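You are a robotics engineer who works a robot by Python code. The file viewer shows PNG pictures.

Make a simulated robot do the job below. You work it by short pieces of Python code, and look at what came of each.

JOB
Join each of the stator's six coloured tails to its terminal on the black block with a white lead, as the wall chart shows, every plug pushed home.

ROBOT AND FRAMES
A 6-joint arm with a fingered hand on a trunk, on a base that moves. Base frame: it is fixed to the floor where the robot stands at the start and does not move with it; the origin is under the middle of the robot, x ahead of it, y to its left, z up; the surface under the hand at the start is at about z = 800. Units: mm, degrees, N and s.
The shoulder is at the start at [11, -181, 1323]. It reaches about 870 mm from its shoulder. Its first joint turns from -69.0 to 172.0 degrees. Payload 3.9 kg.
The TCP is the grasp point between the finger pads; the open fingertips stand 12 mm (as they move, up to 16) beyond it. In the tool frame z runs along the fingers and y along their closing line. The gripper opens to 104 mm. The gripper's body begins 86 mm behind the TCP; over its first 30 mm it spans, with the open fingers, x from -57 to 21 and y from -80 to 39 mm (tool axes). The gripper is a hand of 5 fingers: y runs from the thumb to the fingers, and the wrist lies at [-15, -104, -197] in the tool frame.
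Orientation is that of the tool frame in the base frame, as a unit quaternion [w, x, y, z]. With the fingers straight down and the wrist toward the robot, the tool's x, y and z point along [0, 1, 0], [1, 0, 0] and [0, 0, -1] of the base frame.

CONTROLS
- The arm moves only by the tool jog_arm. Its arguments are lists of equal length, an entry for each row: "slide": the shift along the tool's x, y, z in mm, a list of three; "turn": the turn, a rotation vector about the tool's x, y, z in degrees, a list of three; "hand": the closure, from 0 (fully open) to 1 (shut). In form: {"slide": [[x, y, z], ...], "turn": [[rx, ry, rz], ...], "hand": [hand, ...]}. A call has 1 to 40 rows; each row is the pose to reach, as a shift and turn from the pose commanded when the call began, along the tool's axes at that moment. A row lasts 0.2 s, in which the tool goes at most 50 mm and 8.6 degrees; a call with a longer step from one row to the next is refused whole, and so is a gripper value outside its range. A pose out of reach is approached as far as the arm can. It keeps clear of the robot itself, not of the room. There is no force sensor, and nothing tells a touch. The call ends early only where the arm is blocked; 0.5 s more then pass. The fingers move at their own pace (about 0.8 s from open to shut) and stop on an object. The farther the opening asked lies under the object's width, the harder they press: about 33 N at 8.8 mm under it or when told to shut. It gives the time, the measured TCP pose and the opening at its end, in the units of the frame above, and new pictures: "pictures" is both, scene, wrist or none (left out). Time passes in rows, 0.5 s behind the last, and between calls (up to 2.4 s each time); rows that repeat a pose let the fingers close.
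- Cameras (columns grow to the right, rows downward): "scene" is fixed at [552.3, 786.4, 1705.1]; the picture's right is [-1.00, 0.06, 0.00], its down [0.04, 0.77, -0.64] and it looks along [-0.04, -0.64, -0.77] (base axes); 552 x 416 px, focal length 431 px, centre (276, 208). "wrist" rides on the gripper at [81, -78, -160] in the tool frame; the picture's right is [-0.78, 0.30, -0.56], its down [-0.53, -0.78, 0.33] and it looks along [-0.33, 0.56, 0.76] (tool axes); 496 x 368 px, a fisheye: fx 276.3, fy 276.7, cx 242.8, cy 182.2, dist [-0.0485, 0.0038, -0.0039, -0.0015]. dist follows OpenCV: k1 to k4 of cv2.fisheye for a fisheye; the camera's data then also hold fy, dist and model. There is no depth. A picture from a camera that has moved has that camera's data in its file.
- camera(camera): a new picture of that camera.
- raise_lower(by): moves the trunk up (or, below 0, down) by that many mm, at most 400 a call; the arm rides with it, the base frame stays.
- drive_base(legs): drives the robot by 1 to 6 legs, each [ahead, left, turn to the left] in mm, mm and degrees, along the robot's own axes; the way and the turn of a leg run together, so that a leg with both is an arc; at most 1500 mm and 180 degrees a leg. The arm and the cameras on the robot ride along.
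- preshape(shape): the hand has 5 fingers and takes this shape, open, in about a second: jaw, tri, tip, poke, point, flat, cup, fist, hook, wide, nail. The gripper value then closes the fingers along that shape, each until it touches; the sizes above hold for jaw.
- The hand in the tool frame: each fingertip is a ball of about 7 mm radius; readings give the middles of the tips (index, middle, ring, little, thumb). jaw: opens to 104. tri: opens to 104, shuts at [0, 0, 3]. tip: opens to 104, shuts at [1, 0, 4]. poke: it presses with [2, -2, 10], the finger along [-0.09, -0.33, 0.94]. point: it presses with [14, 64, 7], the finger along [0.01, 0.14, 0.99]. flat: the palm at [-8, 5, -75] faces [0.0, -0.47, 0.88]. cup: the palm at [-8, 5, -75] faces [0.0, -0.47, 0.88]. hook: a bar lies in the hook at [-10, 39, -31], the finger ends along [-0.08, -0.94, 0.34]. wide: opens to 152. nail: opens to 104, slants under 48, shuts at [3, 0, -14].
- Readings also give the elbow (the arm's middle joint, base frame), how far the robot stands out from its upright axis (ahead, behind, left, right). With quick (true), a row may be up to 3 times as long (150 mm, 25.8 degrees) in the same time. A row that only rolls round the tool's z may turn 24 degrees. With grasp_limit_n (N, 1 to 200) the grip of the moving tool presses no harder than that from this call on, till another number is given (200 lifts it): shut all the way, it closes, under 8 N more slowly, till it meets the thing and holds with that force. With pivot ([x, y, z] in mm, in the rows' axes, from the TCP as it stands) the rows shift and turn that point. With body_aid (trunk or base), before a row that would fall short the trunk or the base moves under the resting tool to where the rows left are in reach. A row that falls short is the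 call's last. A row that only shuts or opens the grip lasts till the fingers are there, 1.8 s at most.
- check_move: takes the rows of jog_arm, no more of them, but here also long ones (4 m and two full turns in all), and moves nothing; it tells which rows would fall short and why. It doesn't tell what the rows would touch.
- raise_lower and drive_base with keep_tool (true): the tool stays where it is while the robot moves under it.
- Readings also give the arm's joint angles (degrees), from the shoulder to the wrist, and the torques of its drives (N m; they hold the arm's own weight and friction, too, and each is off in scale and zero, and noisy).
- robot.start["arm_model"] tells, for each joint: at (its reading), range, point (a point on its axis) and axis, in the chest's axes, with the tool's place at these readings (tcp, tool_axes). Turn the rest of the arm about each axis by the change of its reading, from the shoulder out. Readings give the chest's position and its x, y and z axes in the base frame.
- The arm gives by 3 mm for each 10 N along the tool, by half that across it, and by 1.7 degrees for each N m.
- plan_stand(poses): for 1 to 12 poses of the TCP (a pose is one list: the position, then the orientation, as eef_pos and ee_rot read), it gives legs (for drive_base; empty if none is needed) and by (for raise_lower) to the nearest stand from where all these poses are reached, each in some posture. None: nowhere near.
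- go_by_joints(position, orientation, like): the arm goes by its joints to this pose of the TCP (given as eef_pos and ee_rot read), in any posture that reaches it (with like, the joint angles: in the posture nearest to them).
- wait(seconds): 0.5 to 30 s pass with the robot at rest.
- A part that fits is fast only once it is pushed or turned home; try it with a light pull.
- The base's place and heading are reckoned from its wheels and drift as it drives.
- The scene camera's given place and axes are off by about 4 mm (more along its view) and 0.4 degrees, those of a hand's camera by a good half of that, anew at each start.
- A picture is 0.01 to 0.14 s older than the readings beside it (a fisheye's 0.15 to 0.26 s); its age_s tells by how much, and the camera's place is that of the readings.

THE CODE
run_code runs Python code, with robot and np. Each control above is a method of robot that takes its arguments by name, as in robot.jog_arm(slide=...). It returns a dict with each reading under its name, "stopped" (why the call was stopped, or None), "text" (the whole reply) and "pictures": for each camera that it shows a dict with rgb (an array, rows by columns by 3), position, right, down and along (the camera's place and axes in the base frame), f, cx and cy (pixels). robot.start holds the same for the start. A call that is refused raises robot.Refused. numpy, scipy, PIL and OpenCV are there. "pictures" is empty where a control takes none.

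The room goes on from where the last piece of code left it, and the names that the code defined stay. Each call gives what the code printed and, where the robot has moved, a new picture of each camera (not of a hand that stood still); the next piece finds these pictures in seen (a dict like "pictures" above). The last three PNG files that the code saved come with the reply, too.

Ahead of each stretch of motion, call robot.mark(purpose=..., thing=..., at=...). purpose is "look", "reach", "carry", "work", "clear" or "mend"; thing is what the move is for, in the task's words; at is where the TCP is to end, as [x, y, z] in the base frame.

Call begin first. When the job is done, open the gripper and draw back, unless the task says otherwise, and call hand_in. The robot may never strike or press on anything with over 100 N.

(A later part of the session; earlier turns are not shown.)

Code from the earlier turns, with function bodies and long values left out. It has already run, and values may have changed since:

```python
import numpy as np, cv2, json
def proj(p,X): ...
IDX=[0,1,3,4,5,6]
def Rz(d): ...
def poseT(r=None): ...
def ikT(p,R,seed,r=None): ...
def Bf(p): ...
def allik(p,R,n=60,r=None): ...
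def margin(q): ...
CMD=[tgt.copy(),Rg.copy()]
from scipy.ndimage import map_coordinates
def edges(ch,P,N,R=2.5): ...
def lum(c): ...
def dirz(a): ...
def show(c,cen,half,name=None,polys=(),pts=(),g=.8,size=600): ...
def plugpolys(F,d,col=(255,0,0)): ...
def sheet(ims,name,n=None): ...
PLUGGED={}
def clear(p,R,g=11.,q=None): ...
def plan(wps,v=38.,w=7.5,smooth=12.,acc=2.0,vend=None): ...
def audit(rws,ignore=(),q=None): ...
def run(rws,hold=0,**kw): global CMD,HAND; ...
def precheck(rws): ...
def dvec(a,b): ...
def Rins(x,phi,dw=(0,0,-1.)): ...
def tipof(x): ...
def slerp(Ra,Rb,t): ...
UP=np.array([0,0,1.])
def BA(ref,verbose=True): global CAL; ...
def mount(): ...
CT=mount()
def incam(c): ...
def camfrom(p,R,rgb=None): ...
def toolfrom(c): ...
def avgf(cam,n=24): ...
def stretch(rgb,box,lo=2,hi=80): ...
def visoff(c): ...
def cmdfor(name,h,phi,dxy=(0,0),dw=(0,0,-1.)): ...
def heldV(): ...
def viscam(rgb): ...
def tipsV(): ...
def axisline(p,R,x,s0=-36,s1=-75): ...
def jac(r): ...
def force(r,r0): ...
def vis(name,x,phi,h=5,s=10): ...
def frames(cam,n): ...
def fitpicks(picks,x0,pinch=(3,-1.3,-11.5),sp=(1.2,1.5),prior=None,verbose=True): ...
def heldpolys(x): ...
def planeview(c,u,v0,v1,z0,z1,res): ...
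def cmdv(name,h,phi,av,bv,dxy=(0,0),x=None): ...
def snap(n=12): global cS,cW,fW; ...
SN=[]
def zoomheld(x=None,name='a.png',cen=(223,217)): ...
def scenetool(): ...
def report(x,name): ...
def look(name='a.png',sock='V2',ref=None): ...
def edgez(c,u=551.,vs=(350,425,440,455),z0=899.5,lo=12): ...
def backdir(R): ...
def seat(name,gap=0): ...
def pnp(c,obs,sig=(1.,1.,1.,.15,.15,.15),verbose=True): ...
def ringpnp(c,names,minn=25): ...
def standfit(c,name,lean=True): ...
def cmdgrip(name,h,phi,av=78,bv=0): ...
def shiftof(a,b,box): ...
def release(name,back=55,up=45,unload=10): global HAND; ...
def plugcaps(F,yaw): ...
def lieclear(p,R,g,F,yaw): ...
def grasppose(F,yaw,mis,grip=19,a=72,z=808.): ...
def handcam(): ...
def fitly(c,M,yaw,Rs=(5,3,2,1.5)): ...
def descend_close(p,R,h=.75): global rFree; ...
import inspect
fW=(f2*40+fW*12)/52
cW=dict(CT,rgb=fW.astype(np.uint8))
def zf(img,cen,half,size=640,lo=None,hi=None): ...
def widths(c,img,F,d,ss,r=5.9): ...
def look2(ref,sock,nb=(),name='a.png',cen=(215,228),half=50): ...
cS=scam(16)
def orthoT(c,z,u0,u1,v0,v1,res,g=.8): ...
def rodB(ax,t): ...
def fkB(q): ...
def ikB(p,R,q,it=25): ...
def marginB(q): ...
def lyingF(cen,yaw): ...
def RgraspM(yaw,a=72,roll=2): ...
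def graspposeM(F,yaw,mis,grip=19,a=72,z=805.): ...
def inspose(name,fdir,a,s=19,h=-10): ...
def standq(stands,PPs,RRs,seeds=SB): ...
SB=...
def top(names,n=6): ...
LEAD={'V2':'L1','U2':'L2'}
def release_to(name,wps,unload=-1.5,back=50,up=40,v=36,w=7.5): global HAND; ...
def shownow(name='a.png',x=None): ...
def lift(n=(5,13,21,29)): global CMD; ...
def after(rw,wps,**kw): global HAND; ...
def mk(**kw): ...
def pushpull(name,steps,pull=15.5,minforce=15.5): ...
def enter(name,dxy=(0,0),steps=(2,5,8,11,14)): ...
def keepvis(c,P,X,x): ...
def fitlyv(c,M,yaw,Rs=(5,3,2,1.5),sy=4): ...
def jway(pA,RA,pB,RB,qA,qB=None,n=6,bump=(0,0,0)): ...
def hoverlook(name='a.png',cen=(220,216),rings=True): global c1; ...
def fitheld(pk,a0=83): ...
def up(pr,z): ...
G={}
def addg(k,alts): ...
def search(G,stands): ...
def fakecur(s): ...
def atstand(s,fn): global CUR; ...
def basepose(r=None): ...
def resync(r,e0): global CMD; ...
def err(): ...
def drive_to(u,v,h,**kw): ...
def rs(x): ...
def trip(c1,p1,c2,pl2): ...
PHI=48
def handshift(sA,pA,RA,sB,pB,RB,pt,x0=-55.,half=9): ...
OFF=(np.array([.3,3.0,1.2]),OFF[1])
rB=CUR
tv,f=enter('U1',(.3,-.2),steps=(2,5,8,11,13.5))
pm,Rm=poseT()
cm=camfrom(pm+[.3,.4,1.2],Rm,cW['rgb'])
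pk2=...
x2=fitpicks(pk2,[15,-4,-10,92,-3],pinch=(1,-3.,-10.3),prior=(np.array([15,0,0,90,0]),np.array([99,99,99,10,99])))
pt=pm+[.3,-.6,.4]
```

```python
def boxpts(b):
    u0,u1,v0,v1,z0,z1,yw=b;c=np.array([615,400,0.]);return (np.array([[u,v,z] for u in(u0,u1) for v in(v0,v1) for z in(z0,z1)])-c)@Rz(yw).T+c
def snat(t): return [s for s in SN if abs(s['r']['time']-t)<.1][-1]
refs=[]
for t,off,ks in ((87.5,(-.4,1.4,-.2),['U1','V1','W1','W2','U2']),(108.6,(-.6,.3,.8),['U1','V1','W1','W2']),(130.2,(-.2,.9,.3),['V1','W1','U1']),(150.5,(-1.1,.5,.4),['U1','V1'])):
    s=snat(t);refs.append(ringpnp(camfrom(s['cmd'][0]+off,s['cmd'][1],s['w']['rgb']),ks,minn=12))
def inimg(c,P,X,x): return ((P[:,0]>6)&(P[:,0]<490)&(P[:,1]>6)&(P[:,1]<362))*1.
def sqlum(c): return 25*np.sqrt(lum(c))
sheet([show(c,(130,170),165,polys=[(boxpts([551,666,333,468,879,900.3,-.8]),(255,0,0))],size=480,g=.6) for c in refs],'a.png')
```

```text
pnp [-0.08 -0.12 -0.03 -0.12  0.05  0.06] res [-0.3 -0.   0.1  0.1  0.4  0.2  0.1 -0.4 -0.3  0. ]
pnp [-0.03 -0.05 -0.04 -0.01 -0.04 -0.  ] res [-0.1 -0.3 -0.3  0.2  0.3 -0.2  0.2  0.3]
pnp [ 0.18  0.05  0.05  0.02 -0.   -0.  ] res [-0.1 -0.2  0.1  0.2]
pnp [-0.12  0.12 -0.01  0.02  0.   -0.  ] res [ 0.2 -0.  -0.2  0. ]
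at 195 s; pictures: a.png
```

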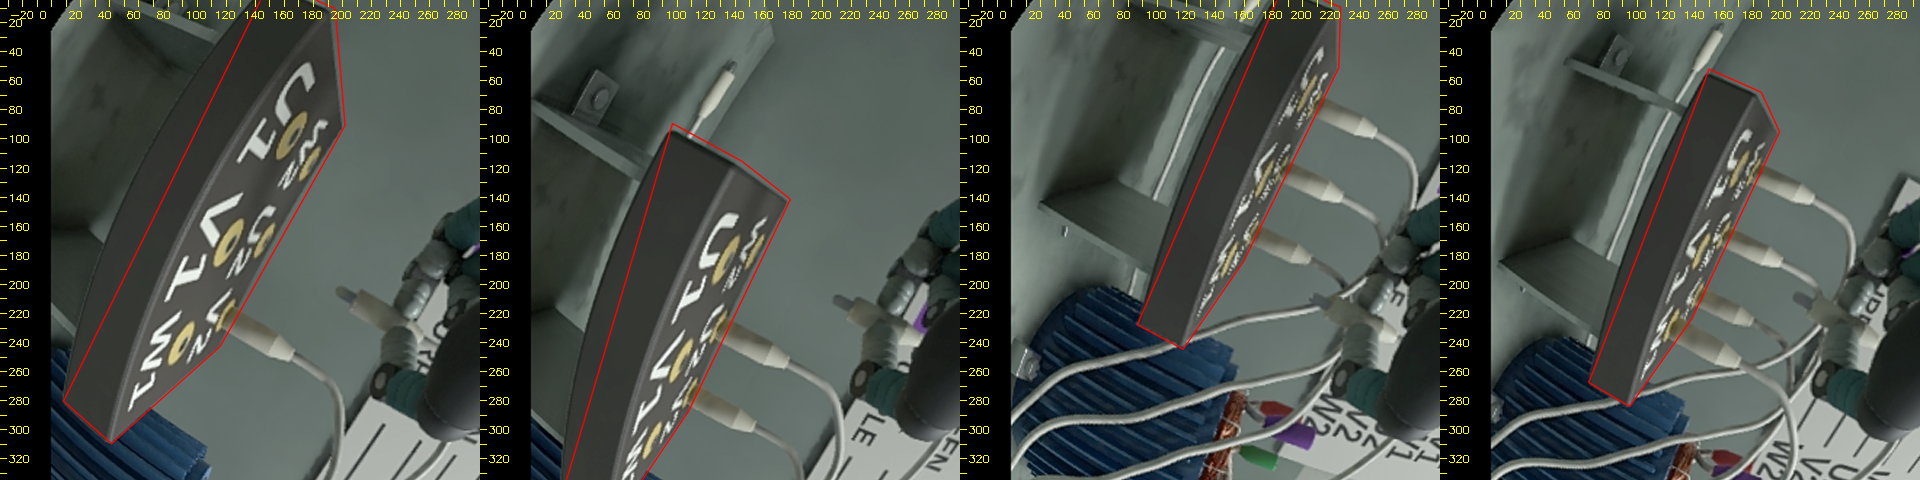

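```python
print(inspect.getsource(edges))
def vedge(c,uv,zs=np.arange(883,897,.5),R=9,sign=0):
    """bearing of a vertical edge near uv: returns sideways offset (mm) and the gradient profile"""
    P=np.r_[uv,890.];side=np.cross(UP,P-c['position']);side/=np.linalg.norm(side);ts=np.arange(-4,4.01,.05);L=sqlum(c)
    X=np.array([[*uv,z] for z in zs])[:,None]+ts[None,:,None]*side;m=proj(c,X)
    if m.min()<3 or m[...,1].max()>364: return None
    pr=map_coordinates(L,[m[...,1],m[...,0]],order=3).mean(0);g=pr[10:]-pr[:-10];return ts[5:-5],pr[5:-5],g,side
import matplotlib;matplotlib.use('Agg');import matplotlib.pyplot as plt
views=[('U2h',refs[0]),('W2h',refs[1]),('W1h',refs[2]),('V1h',refs[3])]
s=snat(152.7);views.append(('V1low',camfrom(s['cmd'][0]+[-1.1,.5,.4],s['cmd'][1],s['w']['rgb'])))
s=snat(191.3);views.append(('U1h',camfrom(s['cmd'][0]+OFF[0],s['cmd'][1],s['w']['rgb'])))
s=snat(192.9);views.append(('U1low',camfrom(s['cmd'][0]+OFF[0],s['cmd'][1],s['w']['rgb'])))
fig,ax=plt.subplots(1,2,figsize=(14,6))
for n,c in views:
    for j,uv in enumerate([(550.,333.5),(552.,466.5)]):
        r=vedge(c,np.array(uv))
        if r: ax[j].plot(r[0],r[1],label=n);print(n,j,round(r[0][np.abs(r[2]).argmax()],2),r[3][:2].round(2))
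ax[0].legend();ax[1].legend();fig.savefig('a.png',dpi=90)
```

```text
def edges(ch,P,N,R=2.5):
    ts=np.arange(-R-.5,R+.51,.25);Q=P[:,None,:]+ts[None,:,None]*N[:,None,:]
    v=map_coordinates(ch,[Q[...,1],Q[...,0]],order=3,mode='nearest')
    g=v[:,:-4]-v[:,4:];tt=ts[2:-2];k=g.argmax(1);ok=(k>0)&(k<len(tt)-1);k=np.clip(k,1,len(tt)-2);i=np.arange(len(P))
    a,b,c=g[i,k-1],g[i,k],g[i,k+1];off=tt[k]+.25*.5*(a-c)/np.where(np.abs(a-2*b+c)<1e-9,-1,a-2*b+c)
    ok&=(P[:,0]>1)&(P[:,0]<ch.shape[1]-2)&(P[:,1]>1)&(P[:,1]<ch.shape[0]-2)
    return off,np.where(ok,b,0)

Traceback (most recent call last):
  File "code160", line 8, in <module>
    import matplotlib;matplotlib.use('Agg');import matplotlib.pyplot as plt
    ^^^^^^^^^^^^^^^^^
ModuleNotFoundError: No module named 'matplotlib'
at 195 s; pictures: none, as the robot has not moved
```

```python
views=[('U2h',refs[0]),('W2h',refs[1]),('W1h',refs[2]),('V1h',refs[3])]
s=snat(152.7);views.append(('V1low',camfrom(s['cmd'][0]+[-1.1,.5,.4],s['cmd'][1],s['w']['rgb'])))
s=snat(191.3);views.append(('U1h',camfrom(s['cmd'][0]+OFF[0],s['cmd'][1],s['w']['rgb'])))
s=snat(192.9);views.append(('U1low',camfrom(s['cmd'][0]+OFF[0],s['cmd'][1],s['w']['rgb'])))
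views.append(('now',camfrom(pm+[.3,.4,1.2],Rm,cW['rgb'])))
for n,c in views:
    for j,uv in enumerate([(550.,333.5),(552.,466.5)]):
        r=vedge(c,np.array(uv))
        if r: print(n,j,round(r[0][np.abs(r[2]).argmax()],2),r[3][:2].round(2),r[1][::10].round().astype(int))
```

```text
U2h 0 -0.55 [0.7 0.7] [ 39  42  35  41  68  68  73 121 111 111 111 111 111 111 111 112]
W2h 1 1.15 [-0.  1.] [101 101 101 101 100 100 100  87  71  61 152 194 188 187 187 187]
W1h 0 1.3 [0.6 0.8] [119 119 123 122 126 125 128 124 121 129 122 112 112 113 113 113]
V1h 0 0.3 [0.7 0.8] [129 131 134 129 119 114 119 127 120 110 111 112 113 113 113 113]
V1h 1 0.95 [-0.1  1. ] [ 98  98  98  98  98  97  97  86  65  94 161 181 177 177 177 176]
V1low 0 -0.8 [0.6 0.8] [104  94  82  85  90  94 114 128 122 117 117 118 118 118 118 117]
V1low 1 1.75 [-0.1  1. ] [ 87  86  86  85  84  84  84  84  83  70  56 112 175 186 182 181]
U1h 0 -0.1 [0.8 0.6] [ 89  90  93  98 108  98  72  89 125 124 111 113 114 113 112 110]
U1h 1 0.7 [0.2 1. ] [101 101 100  99 100  93  77  69  64  83 100  99 100 102 105 110]
U1low 0 -1.3 [0.8 0.6] [102 107 104  84 105 206 291 298 277 262 246 228 206 181 144  91]
U1low 1 0.9 [0.2 1. ] [101 101 101 100 101 102  89  71  58  67  96 102 104 108 111 115]
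now 0 -2.7 [0.8 0.6] [ 92 104 183 276 299 277 256 238 217 192 166 133  92  66  65  71]
now 1 0.5 [0.2 1. ] [105 104 104 104 105  91  70  57  61  91 100  99  99 100 104 108]
at 195 s; pictures: none, as the robot has not moved
```

```python
OFF=(np.array([-1.3,3.4,1.2]),OFF[1]);HX=np.r_[x2[:3]+[2,0,0],x2[3:]]
p1,R1=cmdv('U1',4,PHI,83,-5,dxy=(1.2,-.3));p0,R0=CMD[0].copy(),CMD[1].copy();print(p1-p0)
robot.mark(purpose='mend',thing='plug that missed U1: lift and line it up again',at=Bf(p1))
run([(p0+[0,0,6],R0,1.),(p0+[0,0,12],R0,1.),((p0+p1)/2*[1,1,0]+[0,0,p1[2]+1],slerp(R0,R1,.5),1.),(p1,R1,1.)],grasp_limit_n=20);rB=CUR
snap(30);c1=viscam(cW['rgb'])
for k in ('U2','W1','V1','V2'): standfit(c1,k)
for j,uv in enumerate([(550.,333.5),(552.,466.5)]):
    r=vedge(c1,np.array(uv));print(j,r[3][:2].round(2),r[1][::10].round().astype(int))
print(edgez(c1))
sheet([show(c1,(205,245),90,polys=sum([seat(k,.5) for k in PLUGGED],[]),size=640,g=.7),show(dict(CT,rgb=zf(fW,(224,219),8)),(224,218),15,size=640,g=1),show(cW,(256,232),18,size=640,g=.6)],'a.png')
```

```text
[ 2.8 -1.1 13.4]
t 195.9 T [603.6 432.1 929.4] gap 3.6 q [  9.9  39.8  66.6 -52.8 -61.6  18.8] stop None
   meas-cmd [0.1 1.7 1.3] rot [-0.   0.1  0.1] tips [4.0, 7.2, -13.2] [3.8, -13.4, -15.9] tau [ 9.4 14.8  5.9 -0.9 -0.3  0.1]
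U2 gap, side, lean [ 1.6 -0.4 -2.4] 0.43 [59]
W1 gap, side, lean [ 1.2 -0.4  3.4] 0.39 [66]
V1 gap, side, lean [0.4 0.2 2.2] 0.55 [56]
V2 gap, side, lean [ 0.4 -0.3 -0.4] 0.51 [45]
0 [0.8 0.6] [243 216 188 162 135 108  96  92  84  81  84  86  89  92  93  95]
1 [0.2 1. ] [109 109 109 110 109 109 109 109  94  72  61  66  93 100 105 110]
[898.3 898.6 898.5 898.5]
at 196 s; pictures: scene, wrist, a.png
```

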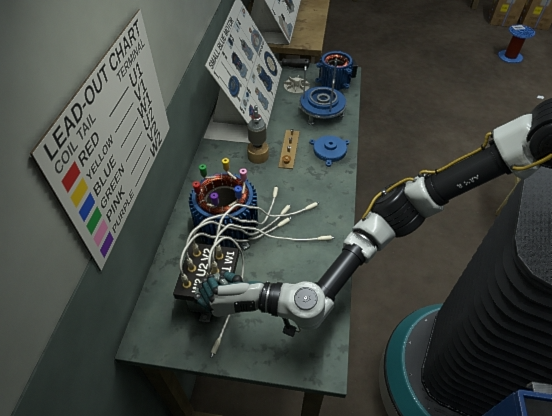

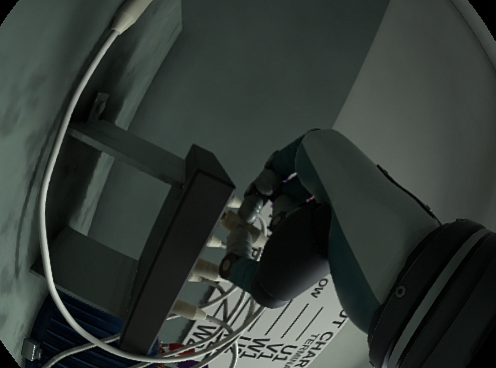

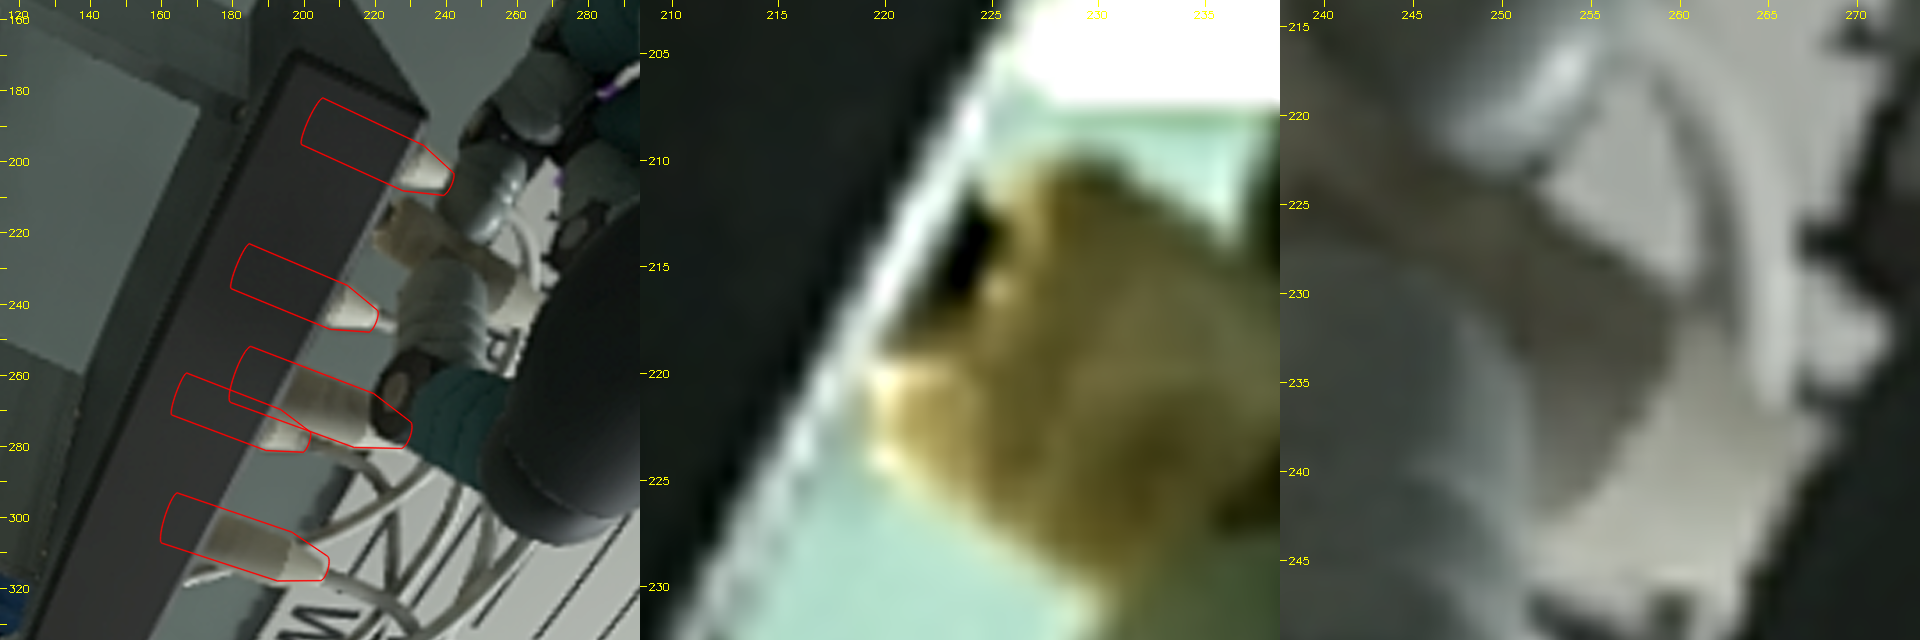

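```python
pk3=mk(pinside=[(224.5,211.3),(220.3,218.8)],rim=[(225.5,210.7),(219.3,221.5),(228.2,213),(226.6,218.5),(224,222.8)],side=[(232,211),(235.5,213.2),(222,225.4),(229,229.8),(253,225.3),(259,229.3)],rim2=[(259.6,232),(258,237),(254,242)])
x3=fitpicks(pk3,[16,-3,-9,88,3],pinch=(3.5,-3.,-10.3),prior=(np.array([15,0,0,87,0]),np.array([99,99,99,5,99])));report(x3,'U1');zoomheld(x3,cen=(222,216))
```

```text
held [16.2 -2.9 -8.5 90.1  2.3] +- [0.6 0.6 1.2 1.5 0.9] tip [26.2 -2.5 -8.5] grip from face 12.7 res [ 1.   0.7 -0.2 -0.8 -2.3  0.1  1.7 -0.2  0.2 -0.2 -0.5 -0.3 -0.2 -0.5 -0.3 -0.   0.3 -1.2  0.  -0.  -0.1  0.6  0. ]
tip - socket [3.6 1.6 3.6] lean [-0.4 10.1]
at 196 s; pictures: a.png
```

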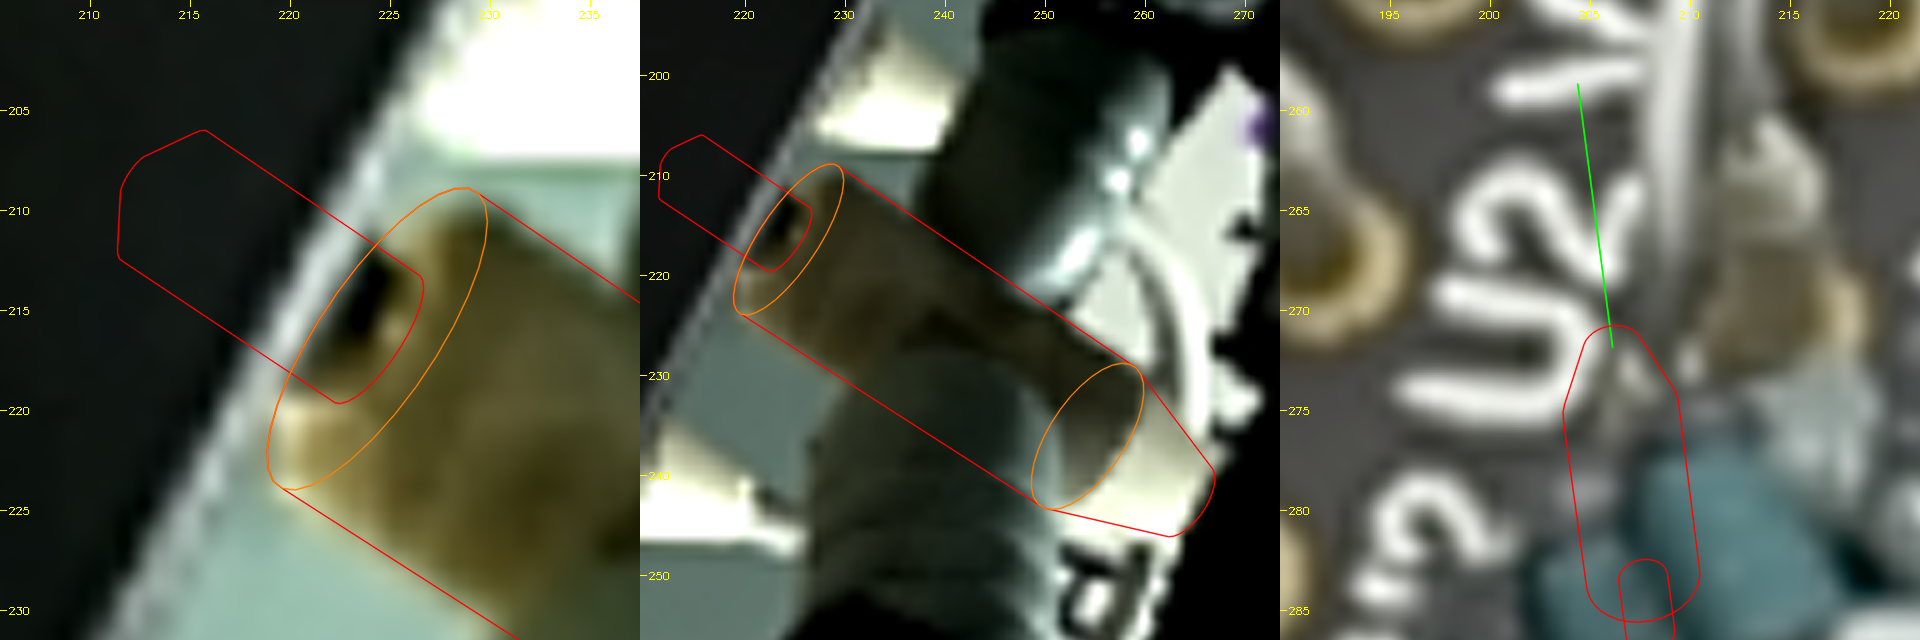

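```python
HX=fitpicks(pk3,[16,-3,-9,89,3],pinch=(3.5,-3.,-10.3),prior=(np.array([15,0,0,89,0]),np.array([99,99,99,.2,99])),verbose=False);OFF=(np.array([-1.2,2.8,1.6]),OFF[1])
p1,R1=cmdv('U1',3,PHI,82,1,dxy=(1.2,-.3));print(p1-CMD[0],clear(p1-[0,0,16]+OFF[0],R1)['block'])
p0,R0=CMD[0].copy(),CMD[1].copy()
robot.mark(purpose='mend',thing='plug that missed U1: lift and line it up again',at=Bf(p1))
run([((p0+p1)/2,slerp(R0,R1,.5),1.),(p1,R1,1.)],grasp_limit_n=20);rB=CUR
snap(16);c1=viscam(cW['rgb'])
for k in ('U2','W1','V1','V2'): standfit(c1,k)
r=vedge(c1,np.array((552.,466.5)));print(r[1][::10].round().astype(int),edgez(c1));zoomheld(HX,cen=(222,216))
```

```text
[-1.2  0.6 -1.5] (5.779461407799317, 0)
t 196.7 T [601.4 432.6 927.5] gap 3.6 q [ 10.5  40.   68.9 -46.4 -62.7   9.9] stop None
   meas-cmd [-1.   1.6  0.9] rot [0.2 0.1 0.1] tips [4.0, 7.2, -13.2] [3.8, -13.4, -15.9] tau [ 9.2 14.3  6.4 -0.9 -0.4 -0.1]
U2 gap, side, lean [ 1.9 -2.2 -4. ] 0.32 [61]
W1 gap, side, lean [ 2.1 -1.7  1.6] 0.43 [82]
V1 gap, side, lean [ 3.1 -1.2  0.7] 0.42 [69]
V2 gap, side, lean [ 1.  -2.2 -2.1] 0.54 [53]
[104 103 103 104 102  83  64  56  71  99 102 101 104 111 117 122] [900.1 899.4 899.5 899.2]
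at 197 s; pictures: scene, wrist, a.png
```

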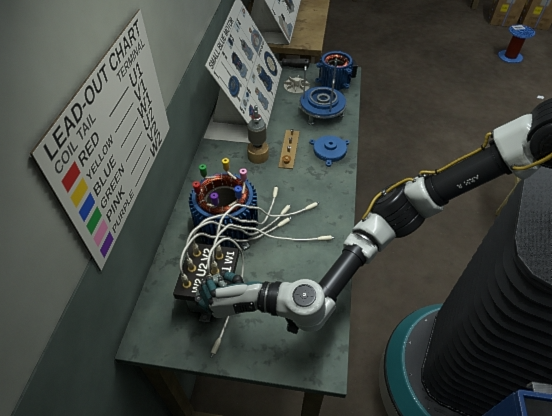

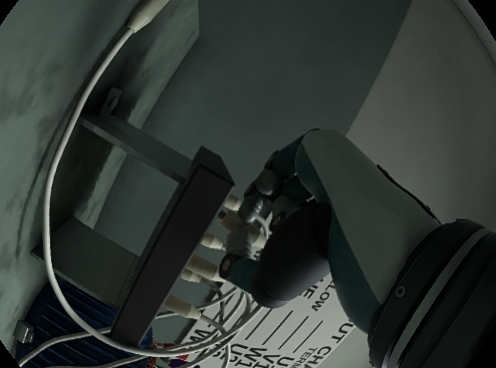

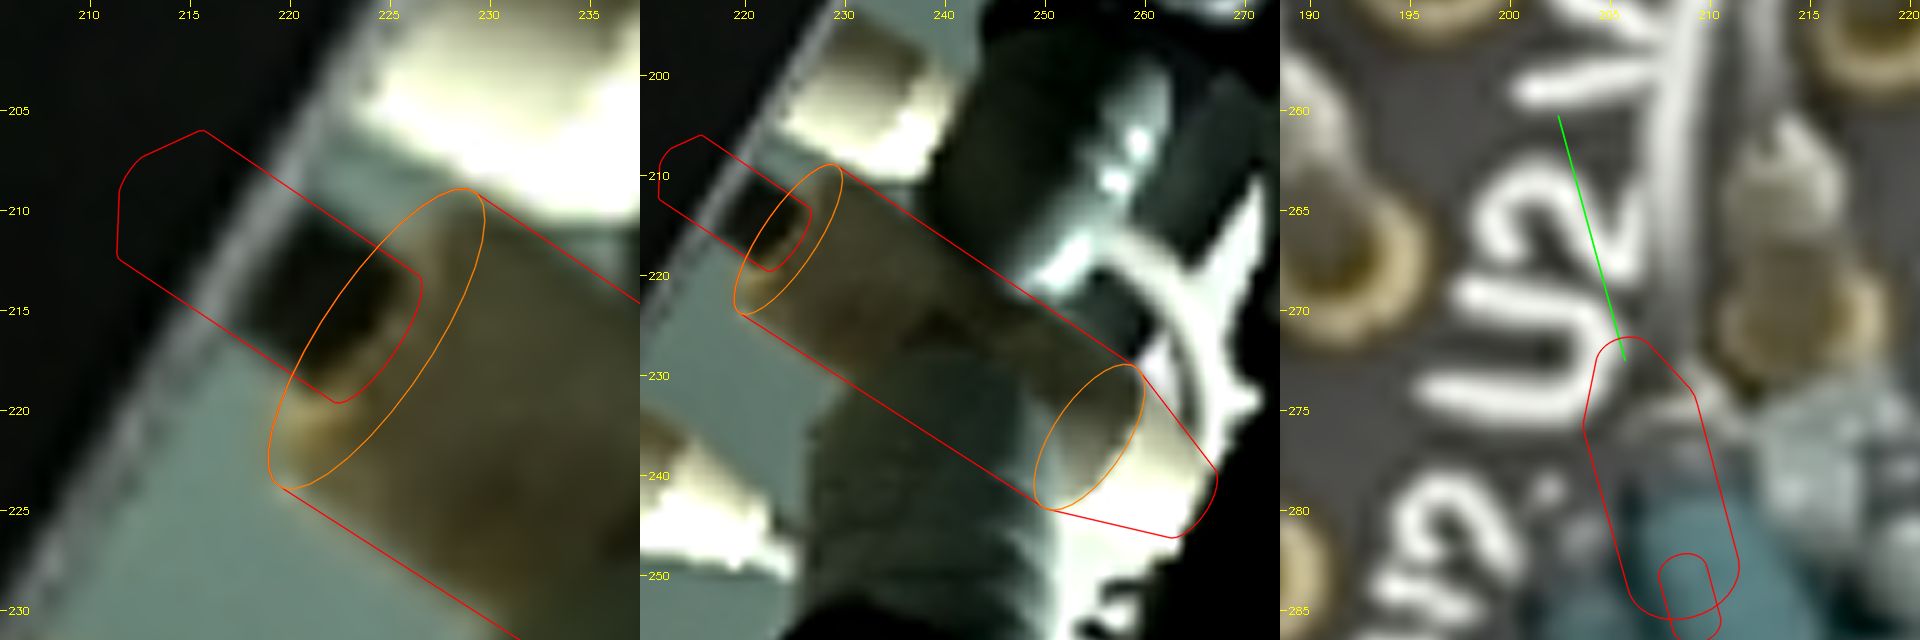

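```python
tv,f=enter('U1',(0,-.9),steps=(1,4,7,10,12.5))
if tv>6.5 and f<12: pushpull('U1',(2,5,8,11,14.5),pull=17.5)
look2(rB,'U1',[],cen=(235,225))
```

```text
t 198.2 T [601.6 432.  919.3] gap 3.3 q [ 10.8  39.5  66.8 -47.8 -61.4  11.7] stop None
   meas-cmd [-0.8  1.9  5.2] rot [ 0.3 -0.1  0.1] tips [4.0, 7.2, -13.2] [2.1, -12.0, -14.7] tau [ 6.3 10.6  4.   0.5 -0.4  0.1]
travel 8.200000000000045 force (7.2, array([0.2, 1.2, 7. ]))
t 199.4 T [601.6 432.8 912.8] gap 3.0 q [ 11.3  38.7  64.7 -49.8 -60.2  13.6] stop None
   meas-cmd [-0.7  2.7 13.2] rot [ 0.5 -0.5  0.2] tips [3.9, 7.9, -12.9] [1.2, -11.9, -16.0] tau [ 1.8  3.5  0.1  2.8 -0.1  0.5]
travel 6.5 force (19.4, array([ 1.3,  1.8, 19.1]))
t 200.3 T [602.4 431.7 914.8] gap 2.1 q [ 10.4  39.4  67.3 -47.5 -61.7  11.6] stop None
   meas-cmd [-0.   1.6 -2.3] rot [0.4 0.4 0.1] tips [3.9, 7.9, -12.9] [2.5, -12.0, -16.4] tau [ 9.8 16.6  6.7 -1.6 -1.2 -0.3]
rose 2.0
edge [889.7 890.2 896.1 902.2] force (-3.3, array([ 0.9,  3. , -3.9]))
tip - socket [ 1.2 -1.2 -6.5] lean [-4.  6.]
at 200 s; pictures: scene, wrist, a.png
```

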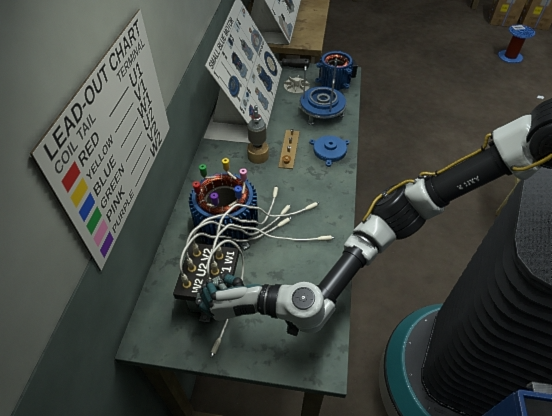

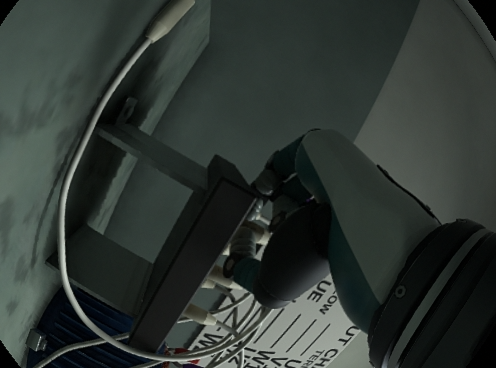

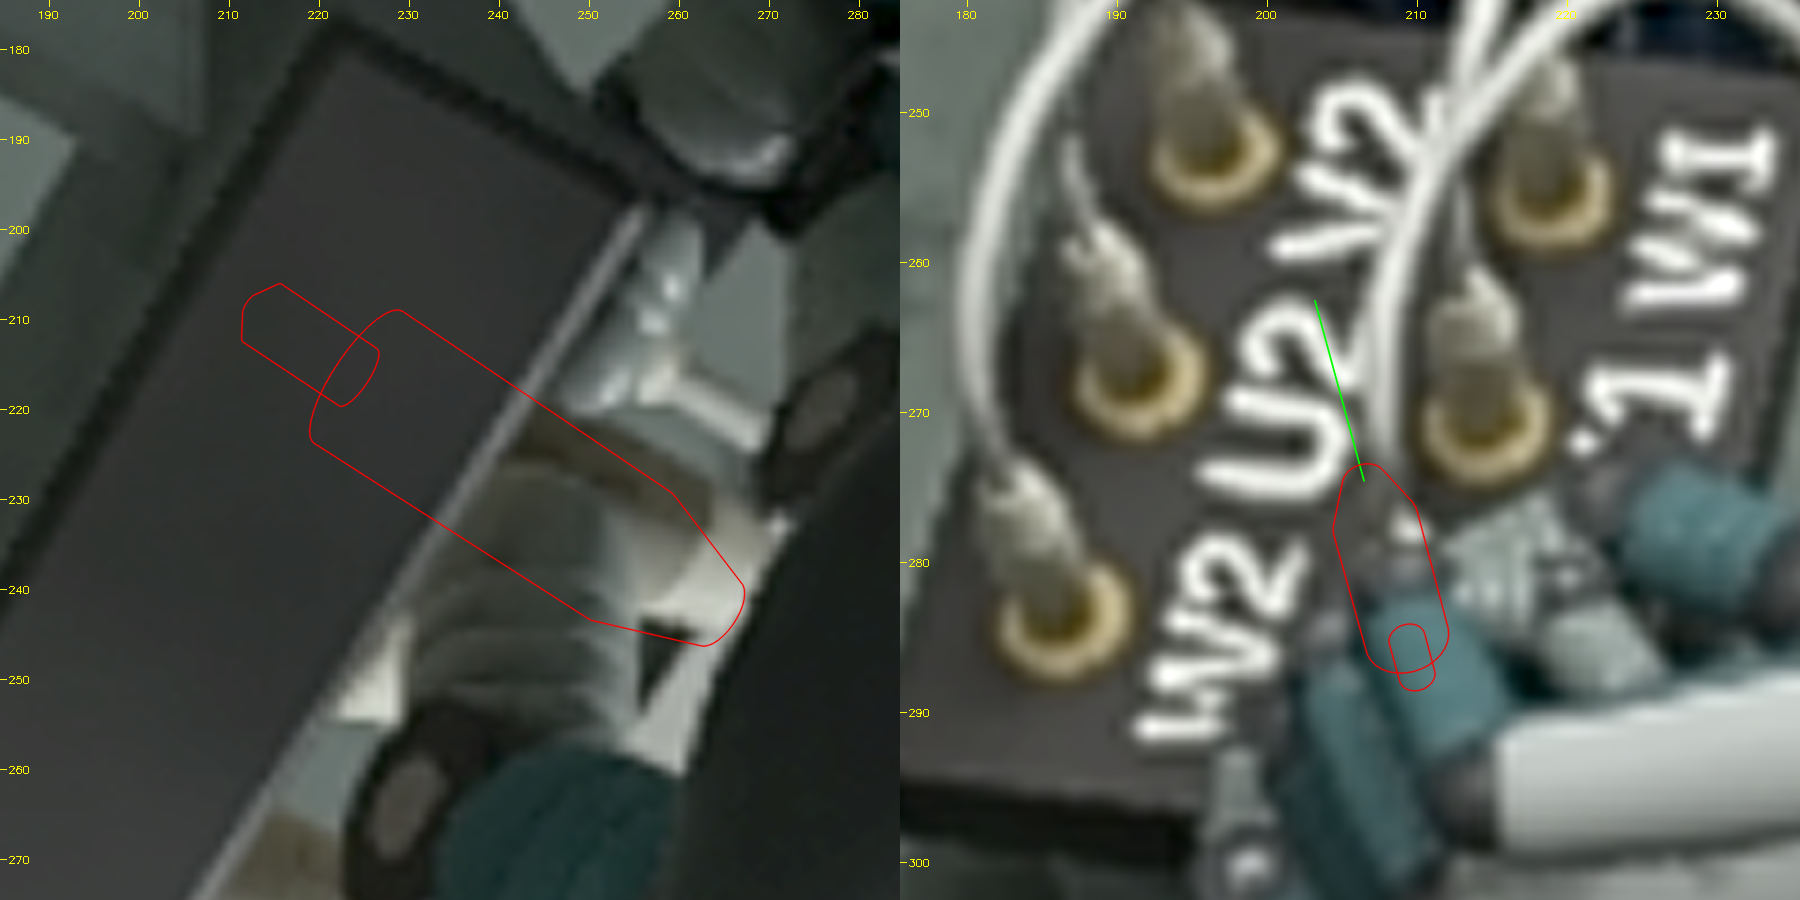

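```python
PLUGGED['U1']=1;LEAD['U1']='L0'
run(release('U1',unload=-2.5,up=60),grasp_limit_n=15)
snap(16);c2=viscam(cW['rgb'])
for k in PLUGGED: standfit(c2,k)
sheet([show(c2,proj(c2,CAL['pts']['U2']+[-25,0,15]),75,polys=sum([seat(k,.5) for k in PLUGGED],[]),size=800,g=.6),cv2.resize(orthoT(cS,807,270,790,70,590,.65),(800,800))],'a.png')
```

```text
10 rows; joint margins [ 76.6  32.4  40.7 115.7  44.6 159.6] end q [ 13.6  37.1  78.4 -45.7 -70.4  -0.4] | near: {'block': (7.6, 'row1', 's4'), 'p_V1': (14.1, 'row2', 's13')}
t 203.3 T [561.7 469.9 974.8] gap 24.9 q [ 14.   36.6  79.1 -45.9 -70.9  -1.1] stop None
   meas-cmd [0.1 2.8 0.2] rot [0.2 0.2 0.1] tips [2.3, 18.4, -14.1] [3.4, -19.7, -14.4] tau [11.1 12.   6.8 -1.2 -0.2 -0. ]
V2 gap, side, lean [ 1.6 -1.6 -0.2] 0.19 [37]
U2 gap, side, lean [ 3.4 -1.5 -2. ] 0.39 [72]
W2 gap, side, lean [ 3.  -1.5 -2.6] 0.28 [74]
W1 gap, side, lean [ 2.7 -1.7  1.2] 0.37 [57]
V1 gap, side, lean [ 2.8 -1.8 -0.6] 0.25 [46]
U1 gap, side, lean [ 2.8 -1.8  0.9] 0.38 [90]
at 203 s; pictures: scene, wrist, a.png
```

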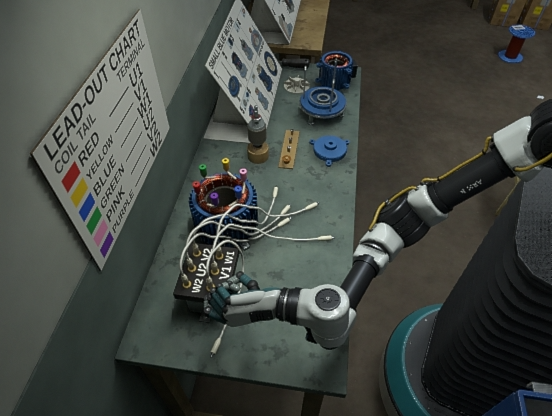

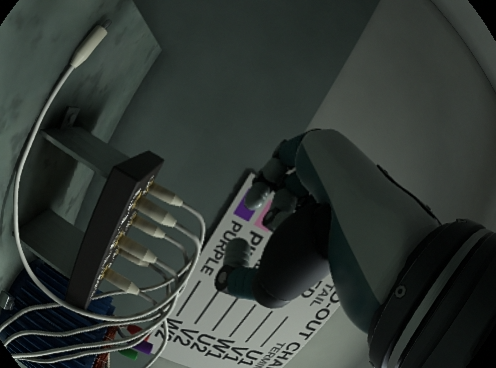

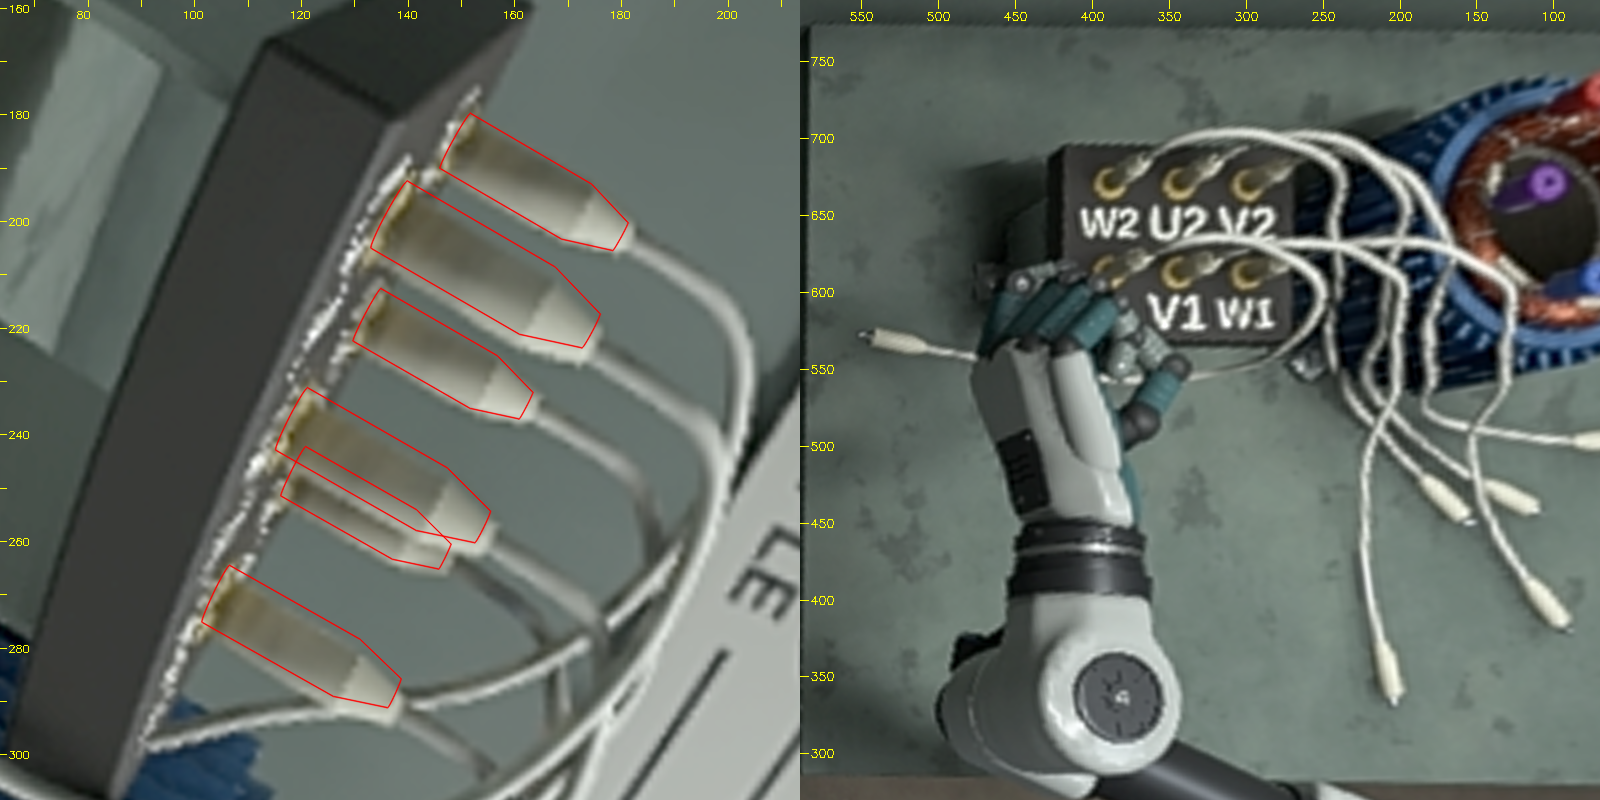

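```python
FT,yT=fitly(cS,(567,527),80,Rs=(2.5,2,1.5))
qn=np.array(CUR['joint angles'])
for a in (76,82,88):
  for mis in (0,-12,-24):
    p,R=grasppose(FT,yT,mis,18.5,a,805);c=clear(p,R,26);c.pop('table');q,e=ikT(p,R,[20,30,0,60,-15,-70,90])
    print(a,mis,{k:(round(v[0]),v[1]) for k,v in c.items() if v[0]<30},margin(q).min().round(),round(e))
for f in (-50,-35,-20,0):
    o=[]
    for h in (-10,40,100):
        p,R=inspose('red',f,80,16,h);s=allik(p,R,25);s=[q for q in s if q[5]<0];o.append([(q[IDX].round().tolist(),margin(q).min().round()) for q in s])
    print(f,o)
```

```text
lying [568.3 525.4  77.8] 0.58 [48]
76 0 {'block': (-18, 73), 'p_U1': (3, 72)} 33.0 0
76 -12 {'block': (-17, 72), 'p_U1': (13, 72)} 30.0 0
76 -24 {'block': (-10, 67), 'p_U1': (24, 35)} 22.0 0
82 0 {'block': (-17, 72), 'p_U1': (9, 72)} 30.0 0
82 -12 {'block': (-17, 72), 'p_U1': (16, 72)} 23.0 0
82 -24 {'block': (-13, 72), 'p_U1': (26, 72)} 13.0 0
88 0 {'block': (-10, 72), 'p_U1': (15, 72)} 24.0 0
88 -12 {'block': (-10, 72), 'p_U1': (19, 72)} 15.0 0
88 -24 {'block': (-9, 72), 'p_U1': (27, 72)} -2.0 0
-50 [[], [], []]
-35 [[], [], []]
-20 [[], [], []]
0 [[], [], []]
at 203 s; pictures: none, as the robot has not moved
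```

```python
for a in (68,72,78,86):
  o=[]
  for mis in (-30,-36,-42):
    p,R=grasppose(FT,yT,mis,20,a,805);c=clear(p,R,26);c.pop('table');kk=min(c,key=lambda n:c[n][0]);o.append((mis,kk,round(c[kk][0]),c[kk][1]))
  print(a,o)
pT,RT0=grasppose(FT,yT,-38,20,74,805)
G['T0']=[[(pT,RT0),(pT+[-20,0,100],RT0)]]
G2={k:G[k] for k in G if k not in('hang','U1','MR4')}
stands=[(u,v,h,dz) for u in (-200,-150,-100,-50) for v in (130,200,280) for h in (36,42,48,54,60,66) for dz in (-95,-170)]
GB=search(G2,stands);gs=list(G2);top(['T0','Xred'],10);top(gs,6);top(gs[1:],6)
```

```text
68 [(-30, 'block', -9, 36), (-36, 'block', -3, 62), (-42, 'block', 0, 24)]
72 [(-30, 'block', -10, 35), (-36, 'block', -5, 36), (-42, 'block', 1, 36)]
78 [(-30, 'block', -8, 35), (-36, 'block', -6, 35), (-42, 'block', -1, 35)]
86 [(-30, 'block', -9, 72), (-36, 'block', -3, 72), (-42, 'block', 1, 35)]
['T0', 'Xred']
   (-100, 280, 48, -170) [15 24]
   (-50, 200, 54, -170) [13 31]
   (-50, 200, 60, -95) [10 14]
   (-50, 280, 48, -170) [ 8 20]
   (-100, 280, 42, -170) [ 8 40]
   (-50, 280, 48, -95) [ 7 27]
   (-150, 280, 54, -170) [11  4]
   (-100, 200, 60, -170) [8 4]
   (-50, 280, 42, -170) [ 3 35]
   (-50, 130, 66, -170) [ 3 13]
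['T0', 'Xred', 'XR4', 'MR2', 'Mgreen', 'XR3', 'Xpurple', 'XR5', 'Xyellow', 'Xblue', 'MR1', 'Mpink']
   (-200, 130, 36, -95) [-99  27   6  18  29  20  35  20  40  37  27  31]
   (-200, 130, 36, -170) [-99  35   0  13  38  15  37  13  38  40  18  35]
   (-200, 130, 42, -95) [-99  36  12  16  35  26  41  28  29  34  25  37]
   (-200, 130, 42, -170) [-99  38   8   8  34  19  41  23  25  32  15  33]
   (-200, 130, 48, -95) [-99  35  14  12  27  23  35  20  15  38  23  22]
   (-200, 130, 48, -170) [-99  41   6   3  22  18  38  13   6  37  14  31]
['Xred', 'XR4', 'MR2', 'Mgreen', 'XR3', 'Xpurple', 'XR5', 'Xyellow', 'Xblue', 'MR1', 'Mpink']
   (-200, 200, 42, -95) [39 14 15 27 24 35 18 14 38 27 23]
   (-150, 200, 36, -95) [37 14 13 34 26 40 29 23 29 23 33]
   (-200, 130, 48, -95) [35 14 12 27 23 35 20 15 38 23 22]
   (-200, 130, 42, -95) [36 12 16 35 26 41 28 29 34 25 37]
   (-150, 130, 42, -95) [38 16 11 35 29 37 32 26 33 19 36]
   (-150, 130, 36, -95) [37  9 13 39 22 37 20 39 34 22 29]
at 203 s; pictures: none, as the robot has not moved
```

```python
for a in (96,102,108):
  for mis in (10,0,-10):
    p,R=grasppose(FT,yT,mis,17,a,805);c=clear(p,R,26);tb=c.pop('table');q,e=ikT(p,R,[20,30,0,60,-15,-70,90])
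    print(a,mis,{k:(round(v[0]),v[1]) for k,v in c.items() if v[0]<30},tb,margin(q).round(),round(e),lieclear(p,R,26,FT,yT))
S3=(-170,190,40,-95)
for pp,fd in (([500,400,1090],-30),([540,360,1090],-30),([520,400,1090],-45),([480,420,1080],-15)):
    R=Rins(np.r_[0,0,0,76,0],fd+90);sts=[tuple(np.array([-197,273,72,-95])*(1-t)+np.array(S3)*t) for t in (0,.25,.5,.75,1)]
    b,Q=standq(sts,np.array([pp],float),np.array([R]),SB);print(pp,fd,b[:,0].round(),Q[0,0,IDX].round(),Q[-1,0,IDX].round())
```

```text
96 10 {'block': (6, 72), 'p_U1': (29, 72)} (-2.7609798881970846, 0) [100.  38.  21. 156.  50. 113.] 0 (1.9, 31, 6)
96 0 {'block': (3, 72), 'p_U1': (27, 72)} (-2.7609798881970846, 0) [106.  40.  12. 150.  47. 104.] 0 (1.7, 31, 6)
96 -10 {'block': (2, 72), 'p_U1': (28, 72)} (-2.7609798881970846, 0) [116.  42.  -3. 144.  48.  95.] 0 (1.7, 31, 6)
102 10 {'block': (12, 50)} (-2.7652796181967005, 0) [106.  40.  12. 149.  49. 115.] 0 (2.8, 31, 6)
102 0 {'block': (10, 50)} (-2.7652796181967005, 0) [115.  42.  -2. 143.  50. 105.] 0 (2.7, 31, 6)
102 -10 {'block': (9, 50)} (-2.7652796181968142, 0) [116.  43.  -2. 144.  43. 100.] 9 (2.6, 31, 6)
108 10 {'block': (17, 50)} (-2.758413779502348, 0) [113.  42.   0. 142.  51. 115.] 0 (3.3, 31, 5)
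108 0 {'block': (14, 50)} (-2.758413779502348, 0) [104.  43. -33. 128.  61. 100.] 12 (3.3, 31, 5)
108 -10 {'block': (13, 50)} (-2.758413779502348, 0) [113.  45. -14. 139.  44. 101.] 46 (3.3, 31, 5)
[500, 400, 1090] -30 [-99.  33.  25.  12.   1.] [0. 0. 0. 0. 0. 0.] [ 37. -14.  82. -58. -52. -43.]
[540, 360, 1090] -30 [-99.  14.  36.  21.   9.] [0. 0. 0. 0. 0. 0.] [ 38.  -6.  83. -48. -53. -45.]
[520, 400, 1090] -45 [14. 33. 25. 14.  6.] [  1.  58. 107. -20. -95.  -1.] [ 46. -13.  62. -73. -61. -21.]
[480, 420, 1080] -15 [-99.  24.  27.  10.  -3.] [0. 0. 0. 0. 0. 0.] [ 32. -16.  94. -38. -49. -64.]
at 203 s; pictures: none, as the robot has not moved
```

```python
S3=(-175,240,38,-95);bp=basepose();S2=(bp[0],bp[1],bp[2],-95)
sts=[tuple(np.array(S2)*(1-t)+np.array(S3)*t) for t in (0,.33,.66,1)]
cands=[(u,v,z,fd,a) for u in (500,550,600) for v in (380,430,480) for z in (1050,1100) for fd in (-50,-35,-20) for a in (60,76)]
b,Q=standq(sts,np.array([c[:3] for c in cands],float),np.array([Rins(np.r_[0,0,0,c[4],0],c[3]+90) for c in cands]),SB)
for i in np.argsort(-b.min(0))[:10]: print(cands[i],b[:,i].round(),Q[0,i,IDX].round(),Q[-1,i,IDX].round())
GB=search(G2,[S3]);print(dict(zip(gs,GB[0].round())))
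```

```text
(600, 380, 1050, -50, 76) [18. 42. 29. 18.] [  8.  54.  86. -24. -82.   2.] [ 52.  -2.  45. -72. -55.  -8.]
(600, 480, 1100, -35, 60) [22. 43. 29. 16.] [ 27.  50.  87.  -8. -78. -15.] [ 65.  -7.  41. -46. -54. -25.]
(600, 430, 1050, -35, 76) [16. 41. 27. 15.] [  4.  56.  90. -20. -70.   0.] [ 49.  -4.  51. -64. -43. -20.]
(600, 480, 1100, -35, 76) [27. 39. 26. 15.] [ 23.  45.  84. -26. -71. -17.] [ 59.  -7.  40. -68. -45. -17.]
(600, 480, 1050, -20, 76) [14. 40. 26. 14.] [  2.  58.  91. -17. -56.  -2.] [ 48.  -5.  54. -48. -33. -37.]
(600, 480, 1050, -35, 60) [24. 40. 27. 13.] [ 22.  48.  85. -10. -73. -10.] [ 61.  -6.  38. -50. -49. -19.]
(600, 380, 1100, -50, 76) [13. 42. 30. 18.] [ 10.  59.  89. -19. -85.  -3.] [ 55.  -3.  49. -68. -57. -16.]
(550, 430, 1100, -50, 60) [19. 30. 25. 13.] [ 23.  50.  95. -15. -96.  -7.] [ 58.  -9.  54. -57. -69. -18.]
(550, 430, 1050, -50, 60) [23. 34. 23. 12.] [ 17.  48.  93. -17. -92.  -1.] [ 54.  -9.  52. -59. -65. -13.]
(550, 380, 1100, -50, 76) [12. 35. 24. 12.] [  4.  60. 101. -18. -95.   0.] [ 47.  -7.  64. -69. -62. -23.]
{'T0': np.float64(-99.0), 'Xred': np.float64(39.0), 'XR4': np.float64(14.0), 'MR2': np.float64(14.0), 'Mgreen': np.float64(27.0), 'XR3': np.float64(24.0), 'Xpurple': np.float64(33.0), 'XR5': np.float64(16.0), 'Xyellow': np.float64(12.0), 'Xblue': np.float64(37.0), 'MR1': np.float64(26.0), 'Mpink': np.float64(25.0)}
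at 203 s; pictures: none, as the robot has not moved
```

```python
pg,Rg=grasppose(FT,yT,10,17.5,100,805);ph=pg+[0,0,22];R0=CMD[1].copy()
rw=plan([(np.array([540,530,960.]),slerp(R0,Rg,.6),.76),(ph+[-4,12,55],slerp(R0,Rg,.98),.75),(ph,Rg,.75)],v=36,w=8,smooth=14);q=audit(rw)
b,Q=standq(sts,np.array([[560,440,1200.],[580,450,1160.]]),np.array([Rins(np.r_[0,0,0,68,0],50)]*2),SB);print(b.T.round())
if precheck(rw):
    robot.mark(purpose='reach',thing='free plug of the U1 lead (for the red tail)',at=Bf(pg))
    run(rw);CMD[0]=CMD[0]+[0,0,np.clip(poseT()[0][2]-CMD[0][2]-.6,-3,3)*.6]
    ch=handcam();FT,yT=fitlyv(ch,FT[:2]-17*dirz(yT)[:2],yT,sy=20,Rs=(7,5,3,2,1.5))
    sheet([show(ch,(232,225),50,polys=plugpolys(FT,dirz(yT)),size=700,g=.7)],'a.png')
```

```text
14 rows; joint margins [ 81.2  35.8  21.1 118.6  28.3 115.6] end q [ 36.7  33.9  46.1 -10.4 -70.3  56.4] | near: {'block': (9.9, 'row13', 's50'), 'table': (19.2, 'row13', 's0')}
[[19. 32. 27. 13.]
 [21. 38. 28. 15.]]
check: every row is in reach
t 206.5 T [569.7 523.1 815.7] gap 25.4 q [ 36.3  33.8  48.  -10.4 -71.8  56.4] stop None
   meas-cmd [-0.4  2.5  2.1] rot [ 0.  -0.1  0.1] tips [1.9, 20.2, -13.8] [3.4, -19.7, -14.4] tau [15.1 11.1  7.  -1.4  0.1  0. ]
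lying [566.5 526.3  75.5] 0.42 [87]
at 206 s; pictures: scene, wrist, a.png
```

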